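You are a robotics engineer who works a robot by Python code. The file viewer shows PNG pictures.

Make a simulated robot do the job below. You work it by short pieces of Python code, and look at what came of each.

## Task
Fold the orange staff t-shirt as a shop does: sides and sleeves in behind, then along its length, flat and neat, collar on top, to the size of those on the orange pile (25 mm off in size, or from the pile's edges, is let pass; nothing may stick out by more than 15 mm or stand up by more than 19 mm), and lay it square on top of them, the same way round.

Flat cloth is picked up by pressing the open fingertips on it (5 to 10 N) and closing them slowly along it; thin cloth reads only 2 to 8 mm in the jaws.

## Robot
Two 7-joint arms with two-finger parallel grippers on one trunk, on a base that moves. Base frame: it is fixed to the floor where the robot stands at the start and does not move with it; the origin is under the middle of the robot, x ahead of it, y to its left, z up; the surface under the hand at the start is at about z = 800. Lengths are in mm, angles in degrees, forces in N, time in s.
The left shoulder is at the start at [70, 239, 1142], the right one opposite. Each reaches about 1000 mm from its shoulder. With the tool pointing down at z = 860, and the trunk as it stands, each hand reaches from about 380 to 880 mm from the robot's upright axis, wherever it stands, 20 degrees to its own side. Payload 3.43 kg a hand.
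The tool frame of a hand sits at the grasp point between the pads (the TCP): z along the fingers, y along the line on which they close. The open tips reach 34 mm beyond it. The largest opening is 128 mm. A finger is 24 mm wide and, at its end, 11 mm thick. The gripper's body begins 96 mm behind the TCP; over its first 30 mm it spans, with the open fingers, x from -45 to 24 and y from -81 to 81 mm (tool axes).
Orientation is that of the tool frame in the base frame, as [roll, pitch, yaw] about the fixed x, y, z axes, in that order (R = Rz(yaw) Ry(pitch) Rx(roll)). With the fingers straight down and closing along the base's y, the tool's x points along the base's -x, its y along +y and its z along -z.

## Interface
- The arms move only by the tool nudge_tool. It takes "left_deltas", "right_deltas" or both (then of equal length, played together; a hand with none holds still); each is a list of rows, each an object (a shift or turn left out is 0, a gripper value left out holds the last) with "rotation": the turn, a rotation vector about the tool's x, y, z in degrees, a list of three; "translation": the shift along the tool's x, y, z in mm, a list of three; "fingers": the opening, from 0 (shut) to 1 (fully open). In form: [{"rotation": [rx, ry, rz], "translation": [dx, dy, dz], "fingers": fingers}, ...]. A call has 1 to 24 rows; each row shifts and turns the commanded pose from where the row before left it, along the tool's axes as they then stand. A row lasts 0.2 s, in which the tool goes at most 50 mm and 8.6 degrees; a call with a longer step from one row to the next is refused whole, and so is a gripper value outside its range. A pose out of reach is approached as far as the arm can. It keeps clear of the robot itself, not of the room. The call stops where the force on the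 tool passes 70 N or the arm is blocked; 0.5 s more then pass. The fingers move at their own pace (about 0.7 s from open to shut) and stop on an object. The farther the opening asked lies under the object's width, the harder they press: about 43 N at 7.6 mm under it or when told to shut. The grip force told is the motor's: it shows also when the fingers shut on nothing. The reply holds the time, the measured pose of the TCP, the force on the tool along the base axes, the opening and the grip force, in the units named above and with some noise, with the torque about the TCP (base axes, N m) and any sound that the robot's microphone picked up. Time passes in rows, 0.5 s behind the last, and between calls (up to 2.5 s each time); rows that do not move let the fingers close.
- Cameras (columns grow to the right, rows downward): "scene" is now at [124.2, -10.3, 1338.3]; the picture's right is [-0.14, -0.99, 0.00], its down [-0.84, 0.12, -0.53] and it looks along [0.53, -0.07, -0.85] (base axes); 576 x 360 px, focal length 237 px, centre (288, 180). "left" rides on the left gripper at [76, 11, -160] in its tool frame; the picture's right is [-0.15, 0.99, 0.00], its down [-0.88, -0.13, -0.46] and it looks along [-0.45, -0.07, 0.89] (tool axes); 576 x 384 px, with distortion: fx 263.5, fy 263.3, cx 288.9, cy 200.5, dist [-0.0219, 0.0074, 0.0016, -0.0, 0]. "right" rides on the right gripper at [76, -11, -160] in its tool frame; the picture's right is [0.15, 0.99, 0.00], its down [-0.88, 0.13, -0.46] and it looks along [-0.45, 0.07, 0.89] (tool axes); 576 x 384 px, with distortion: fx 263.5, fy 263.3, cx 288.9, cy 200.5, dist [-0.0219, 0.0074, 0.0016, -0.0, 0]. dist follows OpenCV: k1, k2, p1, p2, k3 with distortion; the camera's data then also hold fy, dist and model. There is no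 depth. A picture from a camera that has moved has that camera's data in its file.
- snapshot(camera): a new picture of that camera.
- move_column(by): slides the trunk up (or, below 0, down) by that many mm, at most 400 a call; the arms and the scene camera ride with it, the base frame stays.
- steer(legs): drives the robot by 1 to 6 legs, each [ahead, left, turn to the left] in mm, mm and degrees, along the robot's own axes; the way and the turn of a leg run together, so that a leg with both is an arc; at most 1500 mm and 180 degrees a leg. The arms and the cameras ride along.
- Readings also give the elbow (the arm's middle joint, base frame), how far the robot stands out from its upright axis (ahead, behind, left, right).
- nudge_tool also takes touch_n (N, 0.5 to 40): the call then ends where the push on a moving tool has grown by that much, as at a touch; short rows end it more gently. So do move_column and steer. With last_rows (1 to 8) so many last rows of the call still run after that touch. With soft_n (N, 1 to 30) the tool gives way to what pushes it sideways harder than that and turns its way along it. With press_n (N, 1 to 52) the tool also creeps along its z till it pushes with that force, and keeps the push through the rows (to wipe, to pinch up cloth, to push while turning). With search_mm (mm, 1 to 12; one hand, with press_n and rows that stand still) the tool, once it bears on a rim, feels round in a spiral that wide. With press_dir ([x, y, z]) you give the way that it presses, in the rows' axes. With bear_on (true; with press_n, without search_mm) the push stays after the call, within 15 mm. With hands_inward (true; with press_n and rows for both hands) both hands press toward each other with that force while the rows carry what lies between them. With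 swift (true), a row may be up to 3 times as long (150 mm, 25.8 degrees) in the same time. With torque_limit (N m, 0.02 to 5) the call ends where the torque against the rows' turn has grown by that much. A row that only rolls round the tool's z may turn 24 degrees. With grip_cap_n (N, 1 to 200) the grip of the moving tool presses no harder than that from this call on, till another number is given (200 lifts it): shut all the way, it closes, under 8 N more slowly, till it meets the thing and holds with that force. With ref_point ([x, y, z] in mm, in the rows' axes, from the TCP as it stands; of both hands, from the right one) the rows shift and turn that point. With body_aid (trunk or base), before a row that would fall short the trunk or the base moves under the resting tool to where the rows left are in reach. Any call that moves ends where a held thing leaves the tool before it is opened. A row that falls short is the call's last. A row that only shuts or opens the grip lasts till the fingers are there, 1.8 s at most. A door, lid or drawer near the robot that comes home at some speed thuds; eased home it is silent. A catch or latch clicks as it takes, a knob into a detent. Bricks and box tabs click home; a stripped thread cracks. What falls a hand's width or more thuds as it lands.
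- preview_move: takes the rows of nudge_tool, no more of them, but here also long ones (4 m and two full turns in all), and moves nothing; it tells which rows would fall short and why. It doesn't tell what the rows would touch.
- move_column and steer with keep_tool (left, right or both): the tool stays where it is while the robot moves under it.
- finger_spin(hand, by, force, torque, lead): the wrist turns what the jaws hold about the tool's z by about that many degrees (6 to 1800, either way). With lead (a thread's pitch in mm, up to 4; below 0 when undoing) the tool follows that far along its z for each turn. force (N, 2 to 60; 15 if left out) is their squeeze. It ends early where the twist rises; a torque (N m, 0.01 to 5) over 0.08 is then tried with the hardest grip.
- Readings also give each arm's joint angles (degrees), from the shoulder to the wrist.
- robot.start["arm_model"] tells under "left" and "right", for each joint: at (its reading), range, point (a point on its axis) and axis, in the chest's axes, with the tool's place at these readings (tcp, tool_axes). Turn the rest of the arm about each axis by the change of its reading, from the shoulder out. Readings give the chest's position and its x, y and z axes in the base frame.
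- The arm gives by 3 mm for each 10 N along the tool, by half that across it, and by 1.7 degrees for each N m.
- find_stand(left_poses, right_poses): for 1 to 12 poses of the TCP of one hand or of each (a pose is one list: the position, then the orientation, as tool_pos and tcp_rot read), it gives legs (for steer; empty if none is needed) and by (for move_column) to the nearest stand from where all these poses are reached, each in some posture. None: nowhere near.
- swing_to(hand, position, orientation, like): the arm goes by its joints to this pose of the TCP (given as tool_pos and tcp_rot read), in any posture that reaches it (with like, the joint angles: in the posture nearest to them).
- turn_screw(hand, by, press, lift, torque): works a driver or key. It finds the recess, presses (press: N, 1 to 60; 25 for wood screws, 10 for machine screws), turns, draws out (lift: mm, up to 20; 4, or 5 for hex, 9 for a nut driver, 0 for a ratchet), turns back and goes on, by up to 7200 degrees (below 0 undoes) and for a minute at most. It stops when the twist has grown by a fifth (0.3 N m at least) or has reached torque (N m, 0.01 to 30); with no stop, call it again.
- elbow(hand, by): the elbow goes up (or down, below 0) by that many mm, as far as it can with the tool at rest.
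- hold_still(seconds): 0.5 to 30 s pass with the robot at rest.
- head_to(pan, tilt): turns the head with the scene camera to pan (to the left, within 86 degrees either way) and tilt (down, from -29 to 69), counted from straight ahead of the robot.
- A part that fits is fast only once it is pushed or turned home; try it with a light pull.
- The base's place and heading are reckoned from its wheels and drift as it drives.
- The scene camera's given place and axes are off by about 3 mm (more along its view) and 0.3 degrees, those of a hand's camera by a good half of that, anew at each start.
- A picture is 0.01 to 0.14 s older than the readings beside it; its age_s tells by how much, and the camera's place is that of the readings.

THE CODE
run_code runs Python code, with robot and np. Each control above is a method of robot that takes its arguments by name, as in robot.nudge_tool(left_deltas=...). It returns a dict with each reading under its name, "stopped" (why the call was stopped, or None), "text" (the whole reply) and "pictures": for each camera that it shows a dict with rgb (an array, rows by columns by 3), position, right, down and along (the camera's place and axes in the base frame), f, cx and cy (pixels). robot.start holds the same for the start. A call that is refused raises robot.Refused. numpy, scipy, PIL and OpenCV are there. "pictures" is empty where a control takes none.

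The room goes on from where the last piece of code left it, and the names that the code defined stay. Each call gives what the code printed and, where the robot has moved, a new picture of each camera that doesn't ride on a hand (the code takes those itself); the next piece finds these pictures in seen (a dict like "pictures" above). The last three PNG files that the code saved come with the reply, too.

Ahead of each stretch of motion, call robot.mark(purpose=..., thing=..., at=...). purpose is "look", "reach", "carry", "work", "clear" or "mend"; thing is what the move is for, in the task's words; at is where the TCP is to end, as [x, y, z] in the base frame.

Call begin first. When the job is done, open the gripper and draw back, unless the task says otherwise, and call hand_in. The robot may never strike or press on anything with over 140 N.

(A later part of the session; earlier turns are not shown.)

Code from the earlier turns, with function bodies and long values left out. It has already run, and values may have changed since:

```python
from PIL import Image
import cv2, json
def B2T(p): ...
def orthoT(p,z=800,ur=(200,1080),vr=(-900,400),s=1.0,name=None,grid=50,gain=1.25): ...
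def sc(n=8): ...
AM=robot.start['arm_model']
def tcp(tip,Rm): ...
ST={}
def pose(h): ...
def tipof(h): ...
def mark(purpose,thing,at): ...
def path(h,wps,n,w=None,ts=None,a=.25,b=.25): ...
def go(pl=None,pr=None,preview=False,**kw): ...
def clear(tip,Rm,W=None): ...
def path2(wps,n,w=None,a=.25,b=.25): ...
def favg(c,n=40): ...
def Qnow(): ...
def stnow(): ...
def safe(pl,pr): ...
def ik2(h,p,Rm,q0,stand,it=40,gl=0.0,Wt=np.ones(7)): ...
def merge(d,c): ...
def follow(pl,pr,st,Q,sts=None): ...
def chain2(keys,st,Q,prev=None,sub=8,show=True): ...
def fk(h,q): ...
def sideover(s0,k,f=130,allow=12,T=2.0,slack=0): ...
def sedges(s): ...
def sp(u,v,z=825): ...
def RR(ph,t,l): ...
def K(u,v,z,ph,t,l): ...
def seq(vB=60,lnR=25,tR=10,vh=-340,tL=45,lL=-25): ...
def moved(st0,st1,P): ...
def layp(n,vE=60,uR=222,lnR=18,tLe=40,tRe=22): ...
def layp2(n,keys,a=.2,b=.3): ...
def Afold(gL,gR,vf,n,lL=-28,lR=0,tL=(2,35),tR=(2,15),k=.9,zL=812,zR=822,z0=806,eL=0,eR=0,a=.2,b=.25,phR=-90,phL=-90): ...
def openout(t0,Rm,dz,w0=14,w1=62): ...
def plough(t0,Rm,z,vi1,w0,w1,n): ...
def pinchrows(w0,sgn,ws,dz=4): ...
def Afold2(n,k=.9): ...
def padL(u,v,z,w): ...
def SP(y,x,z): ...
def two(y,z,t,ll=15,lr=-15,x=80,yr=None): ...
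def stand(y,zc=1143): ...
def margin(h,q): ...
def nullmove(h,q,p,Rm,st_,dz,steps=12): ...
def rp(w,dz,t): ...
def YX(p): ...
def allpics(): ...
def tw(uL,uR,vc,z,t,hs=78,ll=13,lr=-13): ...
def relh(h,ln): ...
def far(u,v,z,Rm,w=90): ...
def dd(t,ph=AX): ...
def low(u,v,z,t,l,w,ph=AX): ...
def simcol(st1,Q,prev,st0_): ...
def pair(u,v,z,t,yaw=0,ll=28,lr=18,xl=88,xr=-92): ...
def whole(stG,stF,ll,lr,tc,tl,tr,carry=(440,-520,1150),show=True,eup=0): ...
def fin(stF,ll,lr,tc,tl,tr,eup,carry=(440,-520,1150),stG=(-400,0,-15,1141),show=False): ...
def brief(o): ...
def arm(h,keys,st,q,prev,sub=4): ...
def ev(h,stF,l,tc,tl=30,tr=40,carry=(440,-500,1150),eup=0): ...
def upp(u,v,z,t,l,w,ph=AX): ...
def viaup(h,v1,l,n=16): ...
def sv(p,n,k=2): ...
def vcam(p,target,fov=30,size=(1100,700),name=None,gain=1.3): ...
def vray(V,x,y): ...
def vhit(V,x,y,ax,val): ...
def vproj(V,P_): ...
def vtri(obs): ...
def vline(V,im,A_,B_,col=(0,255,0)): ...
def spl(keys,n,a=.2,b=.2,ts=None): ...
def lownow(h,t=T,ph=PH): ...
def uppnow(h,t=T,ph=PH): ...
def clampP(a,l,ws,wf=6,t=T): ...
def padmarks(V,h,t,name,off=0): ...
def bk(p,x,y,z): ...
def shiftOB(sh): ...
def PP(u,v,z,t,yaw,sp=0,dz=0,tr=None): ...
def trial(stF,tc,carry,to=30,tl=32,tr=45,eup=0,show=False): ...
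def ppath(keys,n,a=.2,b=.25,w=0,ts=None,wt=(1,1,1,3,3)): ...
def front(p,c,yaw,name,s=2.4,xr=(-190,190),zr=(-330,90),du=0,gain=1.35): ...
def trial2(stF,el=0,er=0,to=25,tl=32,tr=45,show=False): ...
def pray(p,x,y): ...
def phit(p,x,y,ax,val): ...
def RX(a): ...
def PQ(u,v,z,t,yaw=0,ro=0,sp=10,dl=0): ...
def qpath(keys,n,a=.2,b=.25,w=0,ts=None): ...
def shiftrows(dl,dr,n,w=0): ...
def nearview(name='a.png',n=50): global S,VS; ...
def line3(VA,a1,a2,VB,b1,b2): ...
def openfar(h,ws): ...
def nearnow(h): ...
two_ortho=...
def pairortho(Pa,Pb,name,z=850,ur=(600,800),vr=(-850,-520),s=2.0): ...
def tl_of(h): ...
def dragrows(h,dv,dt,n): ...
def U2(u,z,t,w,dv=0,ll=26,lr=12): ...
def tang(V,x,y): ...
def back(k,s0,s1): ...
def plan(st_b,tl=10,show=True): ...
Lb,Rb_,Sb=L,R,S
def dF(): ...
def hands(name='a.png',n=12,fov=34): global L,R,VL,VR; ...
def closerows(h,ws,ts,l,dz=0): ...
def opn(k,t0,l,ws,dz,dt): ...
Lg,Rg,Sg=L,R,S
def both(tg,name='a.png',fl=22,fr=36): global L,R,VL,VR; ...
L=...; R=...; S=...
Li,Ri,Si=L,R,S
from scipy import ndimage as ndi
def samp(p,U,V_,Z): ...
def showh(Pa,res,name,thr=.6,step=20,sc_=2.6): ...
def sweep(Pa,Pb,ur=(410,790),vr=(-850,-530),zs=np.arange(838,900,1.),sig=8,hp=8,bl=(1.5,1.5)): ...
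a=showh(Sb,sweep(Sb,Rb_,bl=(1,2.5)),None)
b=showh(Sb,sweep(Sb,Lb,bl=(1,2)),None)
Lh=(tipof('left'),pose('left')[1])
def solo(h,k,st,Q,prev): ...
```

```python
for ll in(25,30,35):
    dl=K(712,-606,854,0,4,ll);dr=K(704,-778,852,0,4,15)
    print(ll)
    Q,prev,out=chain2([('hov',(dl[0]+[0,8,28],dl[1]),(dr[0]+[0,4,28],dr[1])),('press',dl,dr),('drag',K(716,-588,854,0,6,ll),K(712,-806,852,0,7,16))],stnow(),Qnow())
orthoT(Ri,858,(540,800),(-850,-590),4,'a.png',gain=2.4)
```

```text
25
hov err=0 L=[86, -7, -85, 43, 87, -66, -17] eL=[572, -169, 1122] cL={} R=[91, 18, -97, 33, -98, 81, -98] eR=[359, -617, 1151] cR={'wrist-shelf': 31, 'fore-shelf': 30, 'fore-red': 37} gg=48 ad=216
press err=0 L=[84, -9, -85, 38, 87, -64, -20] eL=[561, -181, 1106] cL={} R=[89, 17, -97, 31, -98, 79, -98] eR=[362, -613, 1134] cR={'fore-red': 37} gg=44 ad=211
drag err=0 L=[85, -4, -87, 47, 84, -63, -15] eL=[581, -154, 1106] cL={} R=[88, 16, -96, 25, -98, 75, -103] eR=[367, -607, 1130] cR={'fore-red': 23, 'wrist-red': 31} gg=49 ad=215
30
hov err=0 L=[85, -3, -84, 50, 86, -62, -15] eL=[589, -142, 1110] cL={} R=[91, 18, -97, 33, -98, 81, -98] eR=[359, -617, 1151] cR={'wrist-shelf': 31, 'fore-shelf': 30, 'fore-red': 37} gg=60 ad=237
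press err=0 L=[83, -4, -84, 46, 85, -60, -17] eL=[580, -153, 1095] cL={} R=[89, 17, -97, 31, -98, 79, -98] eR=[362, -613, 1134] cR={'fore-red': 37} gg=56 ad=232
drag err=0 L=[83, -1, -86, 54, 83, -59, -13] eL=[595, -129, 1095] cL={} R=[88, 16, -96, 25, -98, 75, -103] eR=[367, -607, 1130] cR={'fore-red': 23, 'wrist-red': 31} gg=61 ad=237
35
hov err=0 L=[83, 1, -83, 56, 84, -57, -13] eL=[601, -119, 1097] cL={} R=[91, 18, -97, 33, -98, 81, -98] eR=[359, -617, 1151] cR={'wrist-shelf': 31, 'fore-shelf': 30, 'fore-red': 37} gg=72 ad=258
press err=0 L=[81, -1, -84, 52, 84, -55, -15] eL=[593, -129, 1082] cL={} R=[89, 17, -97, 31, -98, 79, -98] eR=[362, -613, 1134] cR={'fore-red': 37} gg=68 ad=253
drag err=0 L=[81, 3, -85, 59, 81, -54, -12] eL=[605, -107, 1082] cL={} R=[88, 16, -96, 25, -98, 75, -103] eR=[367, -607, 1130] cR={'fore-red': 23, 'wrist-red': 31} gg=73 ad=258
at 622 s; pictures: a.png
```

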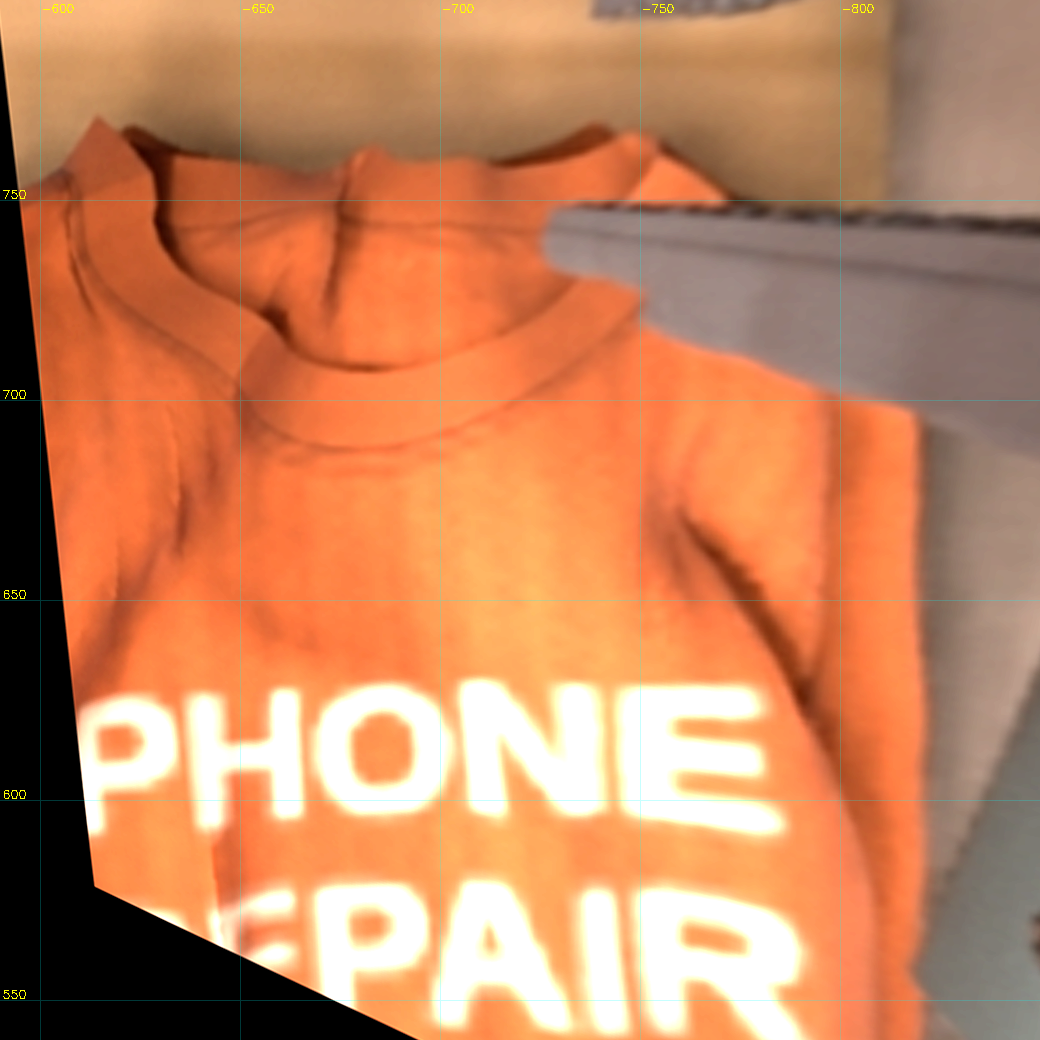

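```python
dl=K(712,-607,852.5,0,4,28);dr=K(704,-778,850.5,0,4,15)
n=14
pl=path('left',[K(690,-560,905,0,7,30),(dl[0]+[0,5,20],dl[1]),dl],n,w=list(np.linspace(10,4,n)),a=.2,b=.5)
pr=path('right',[K(718,-757,902,0,9,15),(dr[0]+[0,2,22],dr[1]),dr],n,w=list(np.r_[np.linspace(28,4,8),[4]*6]),a=.2,b=.5)
pl+=[pl[-1]]*2;pr+=[pr[-1]]*2
res=follow(pl,pr,stnow(),Qnow())[1];print(res)
F0={h:B2T(ST[h+'_contact_force']) for h in('left','right')}
F0={'left':np.array([.3,-2.,-1.3]),'right':np.array([.2,1.6,1.9])}
if res['err']<2 and min(list(res['cR'].values())+[99])>8 and res['gg']>35 and safe(pl,pr):
    mark('reach','orange staff t-shirt',tcp(*dr))
    go(pl,pr);print(dF());hands(fov=55);S=sc(30);two_ortho(Si,S,'b.png')
```

```text
{'err': 0, 'L': [83, -6, -85, 43, 86, -62, -18], 'eL': [572, -165, 1098], 'cL': {}, 'R': [89, 17, -97, 31, -98, 79, -98], 'eR': [362, -613, 1133], 'cR': {'wrist-shelf': 27, 'fore-shelf': 26, 'fore-red': 35, 'wrist-red': 43}, 'gg': 50, 'ad': 223}
max step {'left_deltas': (np.float64(18.2), np.float64(1.2)), 'right_deltas': (np.float64(12.6), np.float64(1.6))}
every row is in reach
max step {'left_deltas': (np.float64(18.2), np.float64(1.2)), 'right_deltas': (np.float64(12.6), np.float64(1.6))}
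t 624.9 stopped None
left tip [ 712.4 -607.1  853.5] z [ 0.1 -0.5 -0.9] y [ 1.  -0.   0.1] F [ 0.7 -2.1  0.9] w 4.8 g 0.1 q [ 83  -6 -84  45  84 -62 -17] elb [ 574. -160. 1100.]
right tip [ 705.5 -777.9  852.1] z [ 0.1 -0.3 -1. ] y [1.  0.  0.1] F [0.7 1.3 6.4] w 3.7 g 0.0 q [ 90  18 -97  34 -99  79 -97] elb [ 355. -618. 1139.]
base [71.5, -96.4, -18.5] chest [75.9, -96.2, 1146.5]
  > left joints allow a turn about the tool's z of: [150.0, -190.0]
  > right joints allow a turn about the tool's z of: [270.0, -70.0]
  > stops so far: 1
{'left': [-0.2, -0.4, 1.6], 'right': [0.6, -0.2, 3.7]}
at 625 s; pictures: scene, a.png, b.png
```

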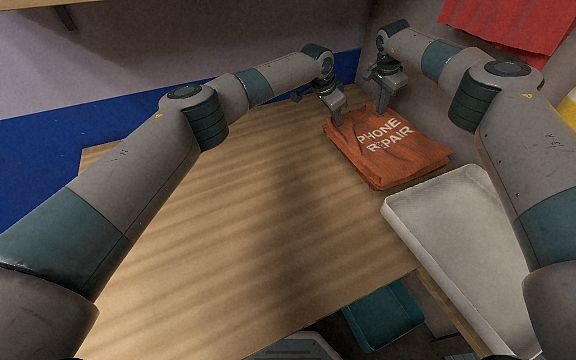

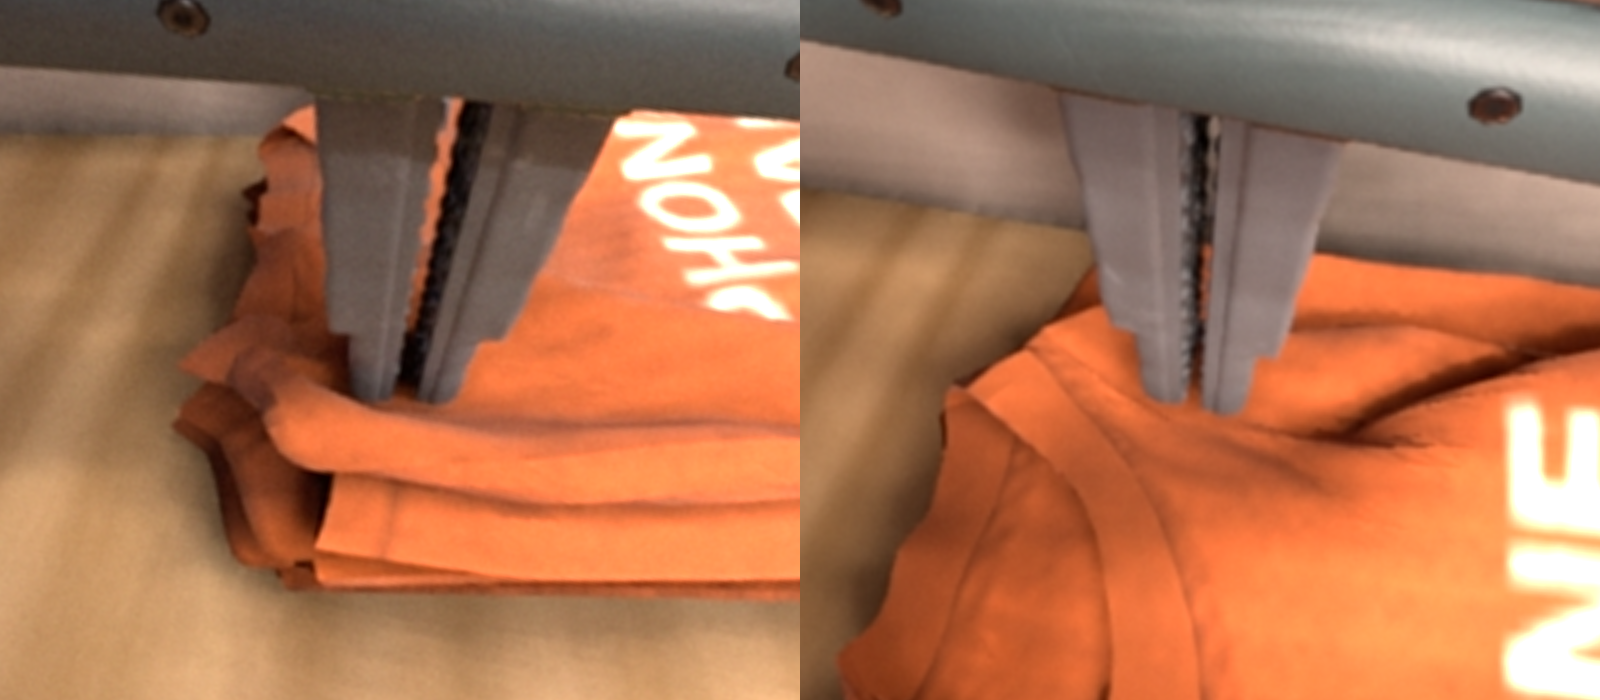

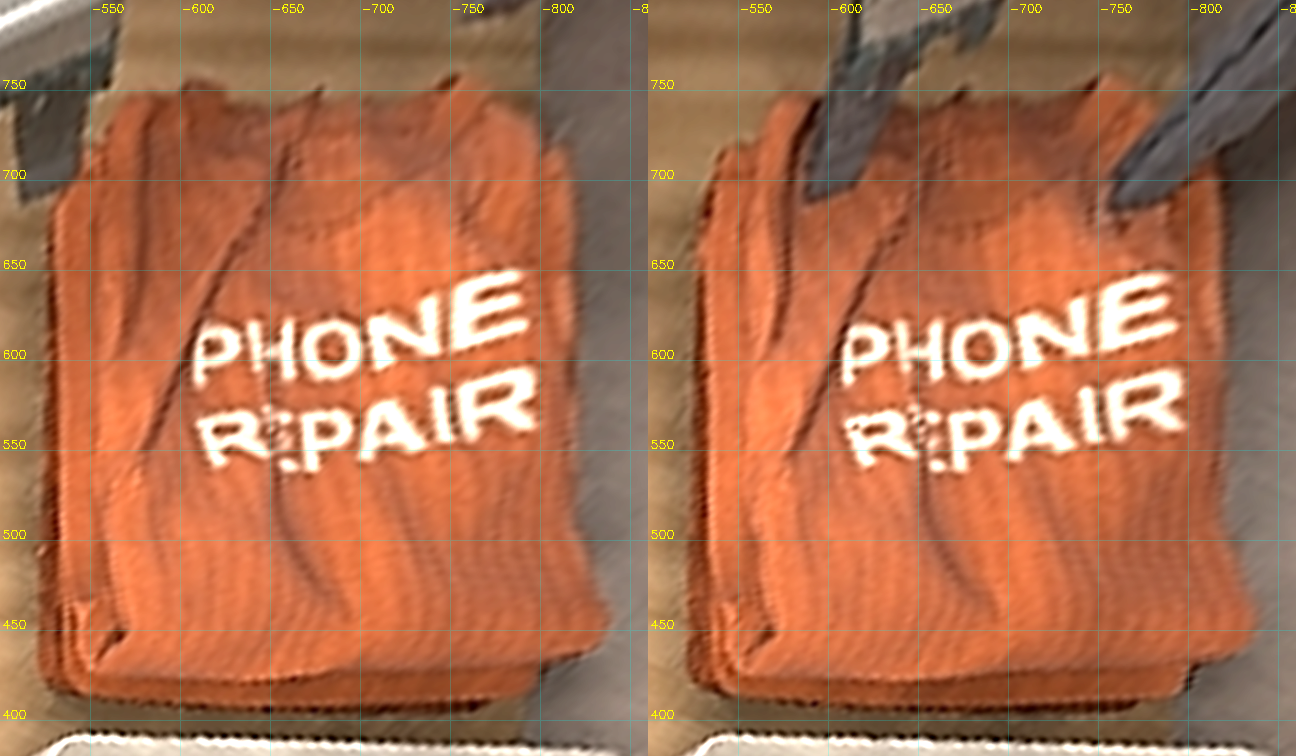

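```python
Sj=S
tl_,tr_=tipof('left'),tipof('right')
pl=path('left',[(tl_+[0,0,-2],pose('left')[1]),(tl_+[2,13,-2],pose('left')[1])],9,w=None,ts=[0,.2,1])
pr=path('right',[(tr_+[0,0,-.5],pose('right')[1]),(tr_+[6,-18,-.5],RR(0,6,15))],9,w=None,ts=[0,.2,1])
pl+=[pl[-1]]*2;pr+=[pr[-1]]*2
res=follow(pl,pr,stnow(),Qnow())[1];print(res)
if res['err']<2 and min(list(res['cR'].values())+[99])>8 and safe(pl,pr):
    mark('work','orange staff t-shirt',tcp(*pr[-1][:2]))
    go(pl,pr);print(dF());hands(fov=55);S=sc(30);two_ortho(Sj,S,'b.png')
```

```text
{'err': 0, 'L': [82, -4, -84, 47, 84, -62, -17], 'eL': [582, -149, 1095], 'cL': {}, 'R': [88, 15, -96, 24, -98, 76, -103], 'eR': [371, -601, 1132], 'cR': {'fore-red': 28, 'wrist-red': 37}, 'gg': 51, 'ad': 223}
max step {'left_deltas': (np.float64(3.1), np.float64(0.0)), 'right_deltas': (np.float64(4.5), np.float64(0.3))}
every row is in reach
max step {'left_deltas': (np.float64(3.1), np.float64(0.0)), 'right_deltas': (np.float64(4.5), np.float64(0.3))}
t 627.2 stopped None
left tip [ 713.6 -596.1  852.4] z [ 0.1 -0.5 -0.9] y [ 1.  -0.   0.1] F [ 0.2 -5.7  2.6] w 4.8 g 0.1 q [ 83  -3 -84  49  83 -62 -15] elb [ 583. -144. 1096.]
right tip [ 711.1 -795.   851.4] z [ 0.1 -0.2 -1. ] y [1.  0.  0.1] F [-0.7  3.4  5.5] w 4.1 g 0.1 q [  89   16  -96   27  -98   77 -102] elb [ 365. -606. 1135.]
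base [71.5, -96.4, -18.5] chest [75.3, -96.4, 1146.3]
  > left joints allow a turn about the tool's z of: [150.0, -190.0]
  > right joints allow a turn about the tool's z of: [270.0, -70.0]
  > stops so far: 1
{'left': [-0.5, -3.3, 4.6], 'right': [-1.2, 1.8, 3.8]}
at 628 s; pictures: scene, a.png, b.png
```

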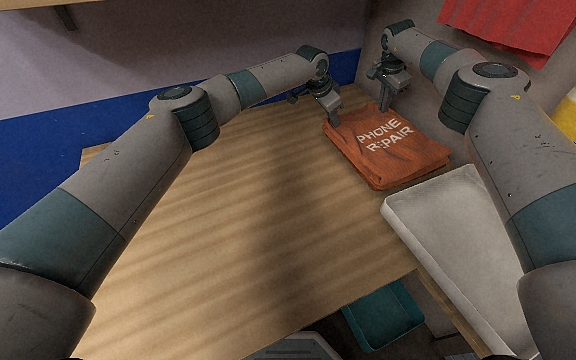

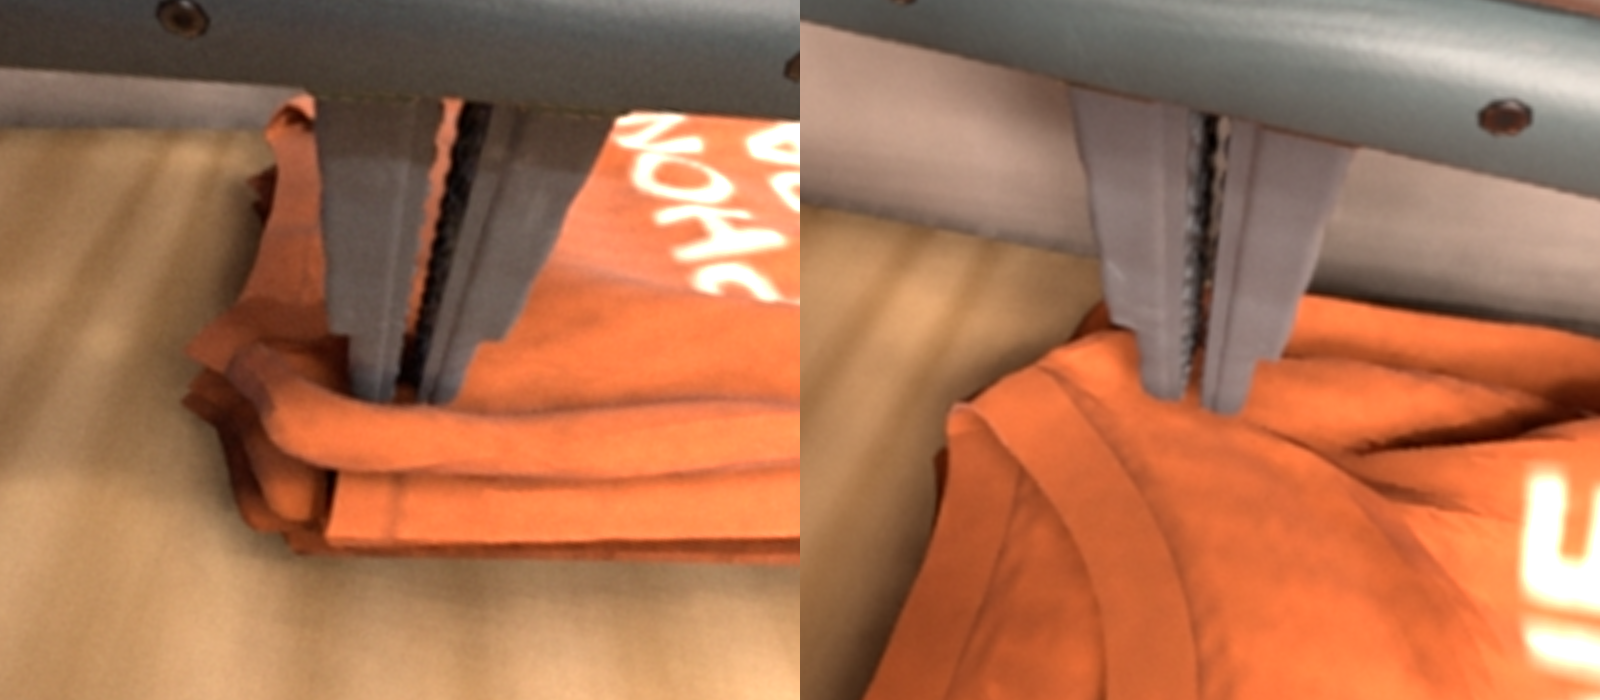

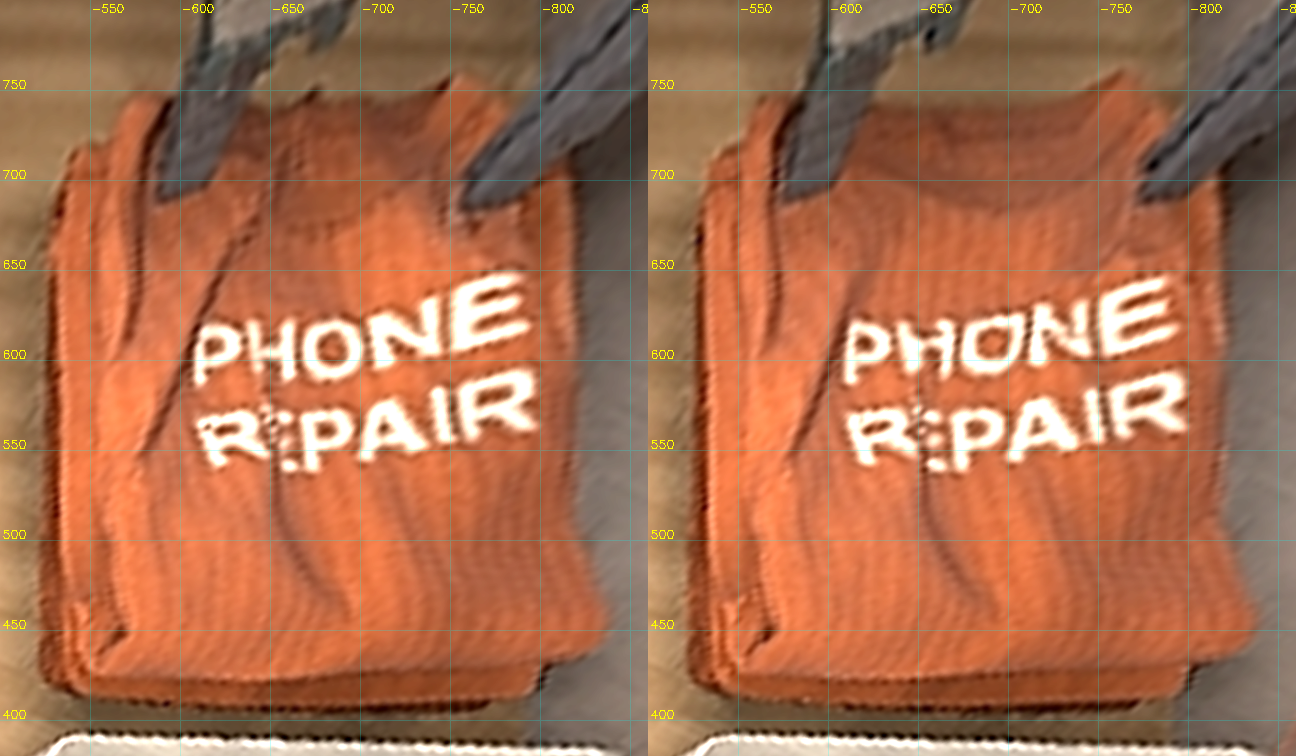

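```python
print(AM['right']['range'])
def swivel(h,k,q,st,dz):
    q=np.array(q,float);q,e,W=ik2(h,tcp(*k),k[1],q,st);z0=W[3][2]
    for i in range(200):
        t,Rr,pts,ax=fk(h,q);J=np.concatenate([np.cross(ax,t-pts).T,300*ax.T]);nv=np.linalg.svd(J)[2][-1]
        dzq=np.cross(ax[:3],pts[3]-pts[:3])[:,2]@nv[:3];q2,e,W2=ik2(h,tcp(*k),k[1],q+np.sign(dzq*dz)*nv*1.0,st)
        if e>1 or abs(W2[3][2]-W[3][2])<.05: break
        q,W=q2,W2
        if abs(W[3][2]-z0)>=abs(dz): break
    return q,W
k0=(tipof('right')+[-40,10,35],pose('right')[1])
for dz in(1,60,110):
    q,W=swivel('right',k0,Qnow()[1],stnow(),dz);print(dz,q.round(),W[3].round(),clear(*k0,W))
    for u,v,t in((620,-775,4),(560,-790,6),(500,-800,8),(450,-800,10),(445,-700,10)):
        print('   ',u,v,solo('right',K(u,v,855,0,t,14),stnow(),(None,q),k0))
```

```text
[[-66.0, 170.0], [-23.0, 147.0], [-147.0, 147.0], [2.0, 144.0], [-164.0, 164.0], [-115.0, 115.0], [-172.0, 172.0]]
1 [ 93.  27. -98.  50. -98.  81. -91.] [ 311. -668. 1162.] {'wrist-red': 15, 'fore-red': 14, 'elbow-yellow': 39, 'upper-yellow': 42}
    620 -775 (0, [91, 35, -99, 65, -100, 81, -83], [266, -704, 1153], {'wrist-red': 15, 'fore-red': 14, 'elbow-yellow': 2, 'upper-yellow': 5, 'fore-yellow': 19})
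    560 -790 (0, [92, 45, -100, 79, -102, 79, -78], [197, -742, 1156], {'wrist-red': 12, 'fore-red': 0, 'fore-yellow': -18, 'elbow-yellow': -35, 'upper-yellow': -32, 'fore-red2': 39, 'elbow-rail': 44})
    500 -800 (0, [93, 55, -100, 91, -104, 78, -75], [130, -766, 1157], {'wrist-red': 7, 'fore-red': -6, 'fore-yellow': -41, 'elbow-yellow': -58, 'upper-yellow': -55, 'wrist-red2': 38, 'elbow-rail': 36, 'fore-red2': 30, 'upper-rail': 39, 'elbow-wall': 37, 'upper-wall': 40})
    450 -800 (0, [93, 63, -100, 101, -106, 77, -73], [72, -777, 1155], {'wrist-red': 7, 'fore-red': -6, 'fore-yellow': -48, 'elbow-yellow': -65, 'upper-yellow': -62, 'elbow-rail': 33, 'upper-rail': 36, 'wrist-red2': 39, 'fore-red2': 33, 'elbow-wall': 26, 'upper-wall': 29, 'grip-yellow': 19, 'fore-wall': 43, 'grip-tray': 41})
    445 -700 (0, [94, 60, -101, 115, -109, 81, -56], [94, -773, 1158], {'wrist-red': 20, 'fore-red': 19, 'fore-yellow': -48, 'elbow-yellow': -65, 'upper-yellow': -62, 'elbow-rail': 31, 'upper-rail': 34, 'elbow-wall': 29, 'upper-wall': 32, 'grip-tray': 36})
60 [ 103.   23. -129.   50.  -73.   67.  -92.] [ 323. -648. 1221.] {'wrist-red': 15, 'fore-red': 14}
    620 -775 (0, [106, 29, -132, 65, -76, 64, -83], [286, -678, 1233], {'wrist-red': 15, 'fore-red': 14, 'elbow-yellow': 28, 'upper-yellow': 31, 'fore-yellow': 42})
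    560 -790 (0, [111, 38, -135, 79, -82, 60, -78], [224, -714, 1253], {'wrist-red': 12, 'fore-red': 6, 'elbow-yellow': -7, 'upper-yellow': -4, 'fore-yellow': 6, 'elbow-rail': 10, 'upper-rail': 13, 'fore-rail': 27})
    500 -800 (0, [116, 46, -139, 91, -88, 57, -73], [160, -740, 1263], {'wrist-red': 7, 'fore-red': -7, 'elbow-yellow': -33, 'upper-yellow': -30, 'fore-yellow': -16, 'elbow-rail': -15, 'upper-rail': -12, 'fore-rail': 1, 'wrist-red2': 38, 'fore-red2': 36})
    450 -800 (0, [121, 54, -142, 101, -94, 56, -69], [103, -756, 1264], {'wrist-red': 7, 'fore-red': -4, 'elbow-yellow': -48, 'fore-yellow': -31, 'upper-yellow': -45, 'elbow-rail': -30, 'upper-rail': -27, 'fore-rail': -13, 'wrist-red2': 39, 'fore-red2': 36, 'grip-yellow': 19, 'grip-tray': 41})
    445 -700 (0, [123, 49, -143, 115, -100, 57, -50], [131, -741, 1289], {'wrist-red': 20, 'fore-red': 19, 'elbow-yellow': -33, 'upper-yellow': -30, 'fore-yellow': -16, 'elbow-rail': -15, 'upper-rail': -12, 'fore-rail': 1, 'grip-tray': 36})
110 [ 108.   18. -147.   50.  -55.   60.  -96.] [ 337. -624. 1250.] {'wrist-red': 15, 'fore-red': 14}
    620 -775 (0, [111, 24, -147, 65, -63, 56, -87], [303, -653, 1265], {'wrist-red': 15, 'fore-red': 14})
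    560 -790 (0, [116, 33, -147, 79, -73, 52, -80], [241, -694, 1283], {'wrist-red': 12, 'fore-red': 10, 'elbow-yellow': 13, 'upper-yellow': 16, 'fore-yellow': 21, 'elbow-rail': 30, 'upper-rail': 33, 'fore-rail': 41})
    500 -800 (0, [120, 43, -147, 91, -83, 51, -74], [173, -727, 1287], {'wrist-red': 7, 'fore-red': -4, 'elbow-yellow': -20, 'fore-yellow': -6, 'upper-yellow': -17, 'wrist-red2': 38, 'elbow-rail': -2, 'fore-rail': 13, 'upper-rail': 0, 'fore-red2': 37})
    450 -800 (0, [123, 52, -147, 101, -92, 53, -69], [110, -749, 1279], {'wrist-red': 7, 'fore-red': -3, 'elbow-yellow': -42, 'fore-yellow': -25, 'upper-yellow': -39, 'fore-rail': -7, 'elbow-rail': -24, 'upper-rail': -21, 'wrist-red2': 39, 'fore-red2': 36, 'grip-yellow': 19, 'grip-tray': 41})
    445 -700 (0, [125, 47, -147, 115, -99, 54, -49], [138, -733, 1303], {'wrist-red': 20, 'fore-red': 19, 'elbow-yellow': -21, 'upper-yellow': -18, 'fore-yellow': -4, 'elbow-rail': -7, 'upper-rail': -4, 'fore-rail': 9, 'grip-tray': 36})
at 628 s; pictures: none, as the robot has not moved
```

```python
def evalst(st,t=4):
    kl=back((tipof('left')+[0,0,50],pose('left')[1]),st,stnow());kr=back((tipof('right')+[0,0,50],pose('right')[1]),st,stnow())
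    print(st,'ride to',kl[0].round(),kr[0].round())
    Q=Qnow();keys=[(f'{u}',K(u,vl,855,0,t,26),K(u,vr,855,0,t,15)) for u,vl,vr in((640,-605,-785),(640,-580,-810),(560,-580,-805),(500,-580,-805),(445,-580,-805),(445,-520,-700))]
    chain2(keys,st,Q,(kl,kr))
evalst((38,-12,-30.4,1146))
evalst((60,0,-33,1146))
```

```text
(38, -12, -30.4, 1146) ride to [ 642. -564.  902.] [ 621. -761.  901.]
640 err=894 L=[84, -18, -82, 23, 85, -63, -22] eL=[480, -180, 1112] cL={} R=[89, -23, -90, 2, -86, 84, -172] eR=[407, -276, 1141] cR={'wrist-red': 24, 'fore-red': 33, 'fore-shelf': 32} gg=55 ad=4
640 err=909 L=[84, -9, -85, 40, 83, -63, -12] eL=[528, -137, 1105] cL={} R=[92, -23, -88, 2, -86, 84, -172] eR=[406, -276, 1162] cR={'wrist-red': 3, 'fore-shelf': 25, 'wrist-red2': 33} gg=61 ad=45
560 err=924 L=[84, -7, -88, 58, 77, -64, 6] eL=[540, -123, 1105] cL={} R=[94, -23, -88, 2, -87, 86, -172] eR=[406, -276, 1177] cR={'fore-shelf': -2, 'wrist-red': 4, 'wrist-red2': 34, 'fore-bin': 20} gg=97 ad=70
500 err=961 L=[84, -7, -90, 67, 74, -65, 16] eL=[537, -128, 1107] cL={} R=[97, -23, -87, 2, -87, 87, -172] eR=[404, -275, 1195] cR={'fore-shelf': -34, 'fore-bin': -11, 'wrist-red': 7, 'wrist-red2': 38} gg=97 ad=89
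445 err=1125 L=[85, -9, -91, 73, 71, -66, 25] eL=[527, -138, 1108] cL={'grip-tray': 36} R=[114, -23, -78, 2, -79, 106, -172] eR=[375, -258, 1311] cR={'fore-shelf': -48, 'fore-bin': -48, 'wrist-red': 7, 'wrist-red2': 38, 'grip-yellow': 34, 'grip-tray': 36} gg=97 ad=56
445 err=1316 L=[85, -1, -92, 88, 68, -68, 32] eL=[566, -93, 1110] cL={'grip-tray': 36} R=[136, -23, -68, 2, -67, 115, -172] eR=[299, -215, 1429] cR={'wrist-red': 18, 'grip-yellow': 34, 'grip-tray': 36, 'fore-shelf': 6, 'fore-bin': -48} gg=55 ad=13
(60, 0, -33, 1146) ride to [ 639. -578.  902.] [ 608. -775.  901.]
640 err=883 L=[84, -12, -84, 34, 82, -63, -12] eL=[527, -163, 1108] cL={} R=[91, -23, -88, 2, -85, 84, -172] eR=[416, -281, 1157] cR={'wrist-red': 20, 'fore-red': 23, 'fore-shelf': -16, 'fore-bin': 6} gg=55 ad=31
640 err=882 L=[84, -6, -86, 46, 81, -63, -6] eL=[562, -129, 1105] cL={} R=[93, -23, -87, 2, -86, 83, -172] eR=[416, -280, 1169] cR={'fore-shelf': 14, 'wrist-red': 3, 'fore-bin': 37, 'wrist-red2': 33} gg=61 ad=57
560 err=899 L=[84, -5, -89, 62, 76, -64, 11] eL=[566, -124, 1106] cL={} R=[95, -23, -88, 2, -87, 86, -172] eR=[415, -280, 1184] cR={'fore-shelf': -14, 'fore-bin': 8, 'wrist-red': 4, 'wrist-red2': 34} gg=97 ad=81
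500 err=934 L=[84, -6, -90, 69, 72, -65, 20] eL=[559, -132, 1108] cL={} R=[97, -23, -87, 2, -87, 87, -172] eR=[413, -279, 1199] cR={'fore-shelf': -41, 'fore-bin': -18, 'wrist-red': 7, 'wrist-red2': 38} gg=97 ad=99
445 err=1035 L=[85, -9, -91, 74, 70, -67, 29] eL=[546, -145, 1109] cL={'grip-tray': 36} R=[100, -23, -80, 2, -81, 89, -172] eR=[410, -277, 1222] cR={'fore-shelf': -48, 'fore-bin': -48, 'wrist-red': 7, 'wrist-red2': 38, 'grip-yellow': 34, 'grip-tray': 36} gg=97 ad=74
445 err=1288 L=[85, -1, -92, 89, 67, -69, 36] eL=[585, -102, 1110] cL={'grip-tray': 36} R=[149, -23, -94, 2, -93, 115, -172] eR=[261, -180, 1474] cR={'fore-bin': -48, 'wrist-red': 18, 'grip-yellow': 34, 'grip-tray': 36, 'fore-shelf': -30} gg=55 ad=9
at 628 s; pictures: none, as the robot has not moved
```

```python
Sk=S
kl=K(645,-605,893,0,4,27);kr=K(648,-778,895,0,3,16)
n=9
pl=path('left',[(tipof('left')+[-1,1,16],pose('left')[1]),K(685,-599,890,0,4,27),kl],n,w=None);pr=path('right',[(tipof('right')+[-1,1,16],pose('right')[1]),K(687,-787,892,0,4,16),kr],n,w=None)
res=follow(pl,pr,stnow(),Qnow())[1];print(res)
if res['err']<2 and min(list(res['cR'].values())+[99])>8 and safe(pl,pr):
    mark('reach','orange staff t-shirt',tcp(*kr))
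    go(pl,pr);L=favg('left',20);R=favg('right',20);S=sc(40);two_ortho(Si,S,'b.png')
    pairortho(L,R,'a.png',z=858,ur=(480,800),vr=(-860,-520),s=2.2);sv(L,'c.png')
```

```text
{'err': 0, 'L': [86, -3, -85, 60, 81, -66, -2], 'eL': [586, -147, 1121], 'cL': {}, 'R': [94, 29, -98, 56, -100, 84, -87], 'eR': [297, -679, 1170], 'cR': {'wrist-red': 22, 'fore-red': 21, 'elbow-yellow': 27, 'upper-yellow': 30, 'fore-yellow': 43}, 'gg': 48, 'ad': 221}
max step {'left_deltas': (np.float64(14.4), np.float64(0.5)), 'right_deltas': (np.float64(13.8), np.float64(0.7))}
every row is in reach
max step {'left_deltas': (np.float64(14.4), np.float64(0.5)), 'right_deltas': (np.float64(13.8), np.float64(0.7))}
t 630.9 stopped None
left tip [ 645.4 -603.3  891. ] z [ 0.1 -0.4 -0.9] y [ 1.  -0.   0.1] F [-0.1 -2.  -1.3] w 4.8 g 0.0 q [ 87  -3 -86  61  82 -66  -1] elb [ 588. -143. 1125.]
right tip [ 646.9 -779.1  893.2] z [ 0.1 -0.3 -1. ] y [ 1.  -0.   0.1] F [1.1 1.9 1.6] w 4.1 g 0.0 q [  95   31  -98   59 -100   84  -85] elb [ 290. -683. 1170.]
base [71.5, -96.4, -18.5] chest [76.1, -97.2, 1142.9]
  > left joints allow a turn about the tool's z of: [170.0, -190.0]
  > right joints allow a turn about the tool's z of: [260.0, -80.0]
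  > stops so far: 1
at 631 s; pictures: scene, b.png, a.png, c.png
```

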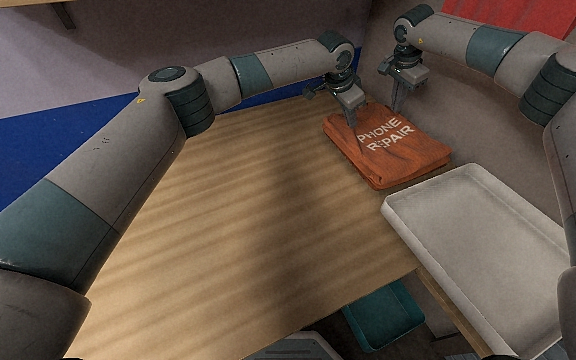

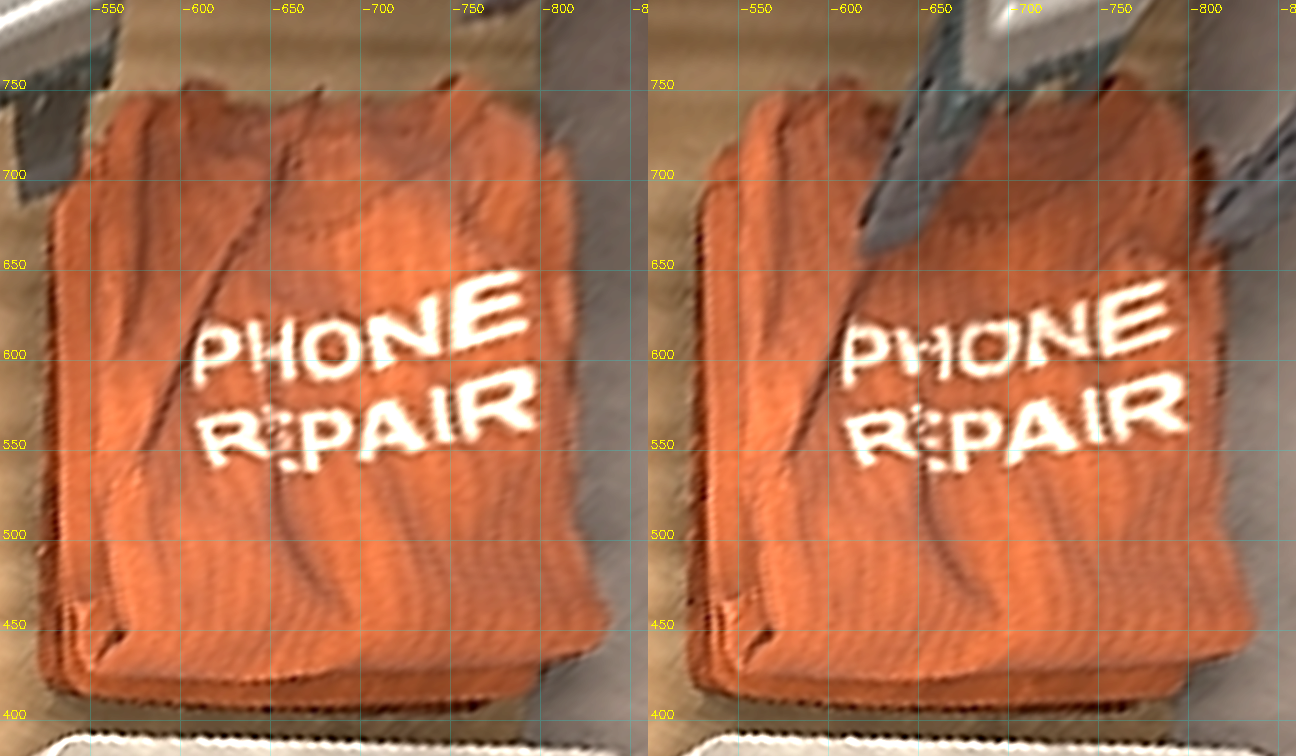

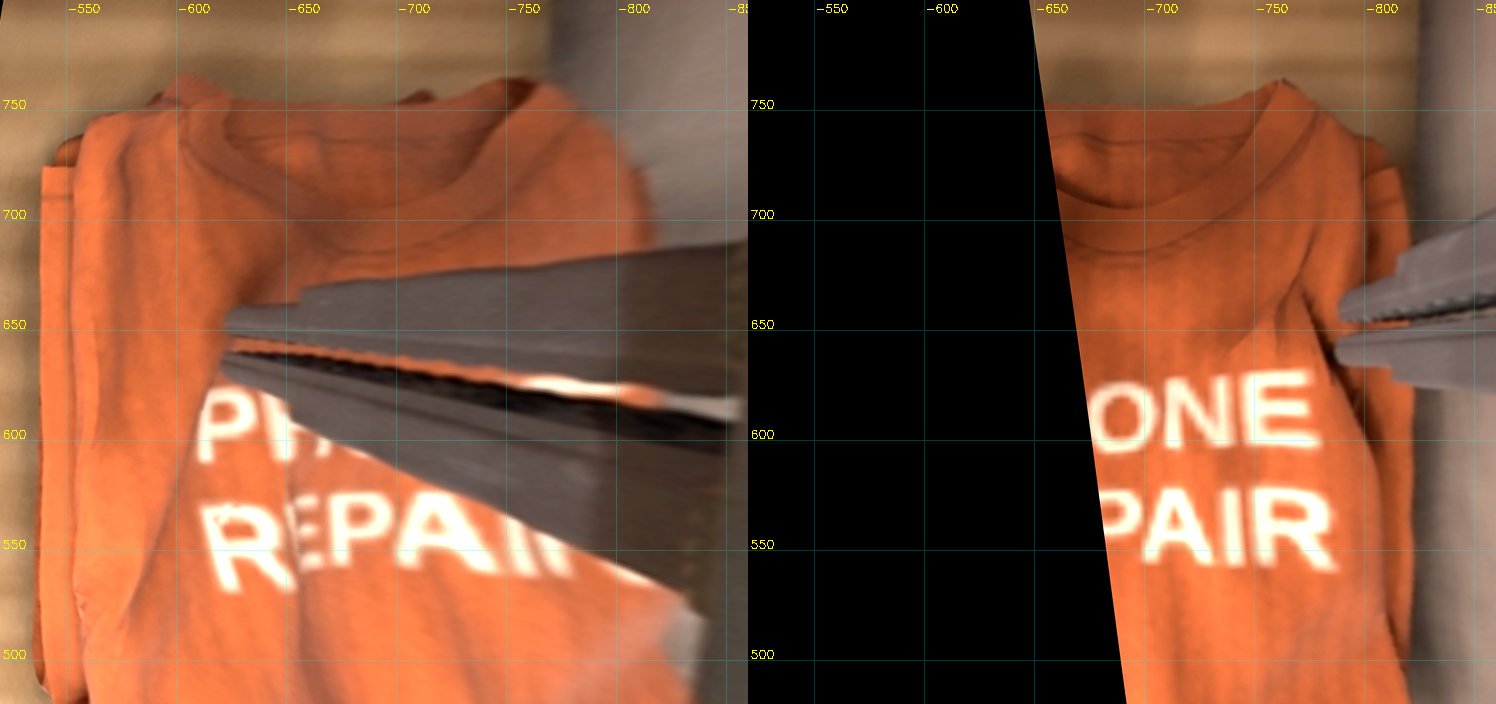

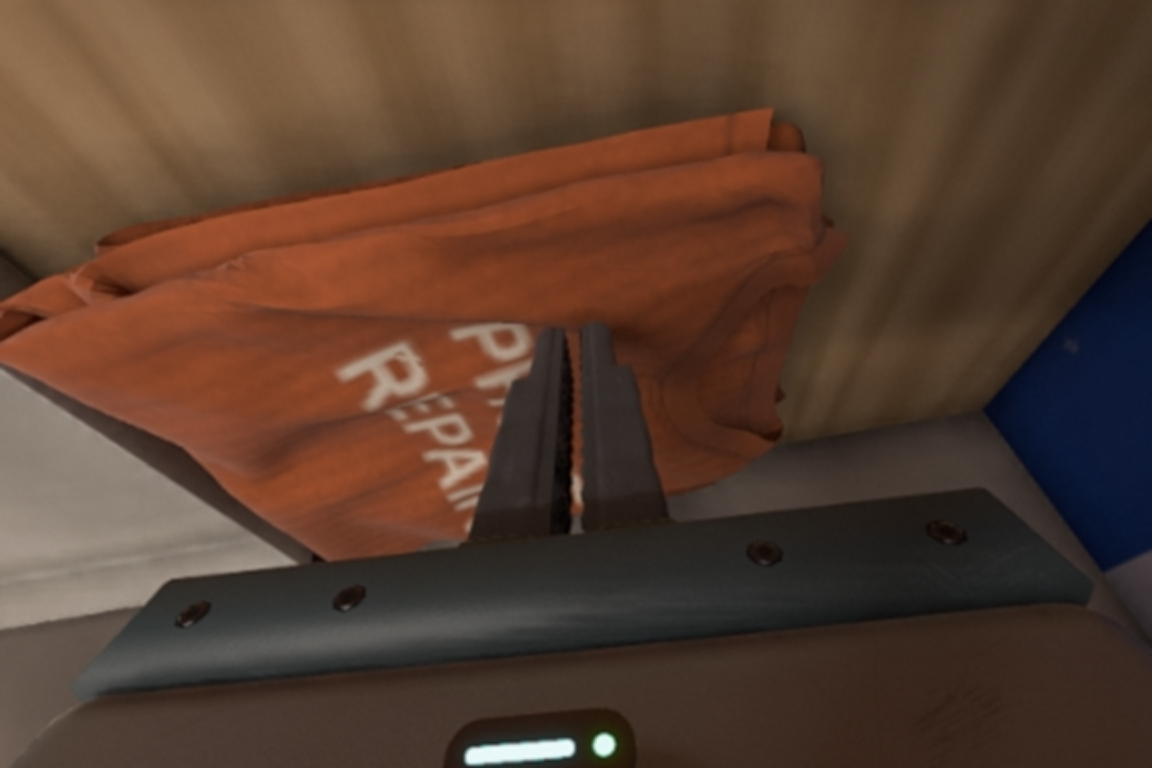

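```python
Ll,Rl,Sl=L,R,S
V1=vcam(R,(610,-795,862),62,(1300,600),gain=2.3);V2=vcam(Ri,(610,-795,862),45,(1300,600),gain=2.3)
Image.fromarray(np.vstack([V1['im'],V2['im']])).save('a.png')
a=showh(S,sweep(S,R,bl=(1,2.5)),None);b=showh(S,sweep(S,L,bl=(1,2)),None)
Image.fromarray(np.hstack([a,b])).save('b.png')
sv(R,'c.png')
```

```text
at 631 s; pictures: a.png, b.png, c.png
```

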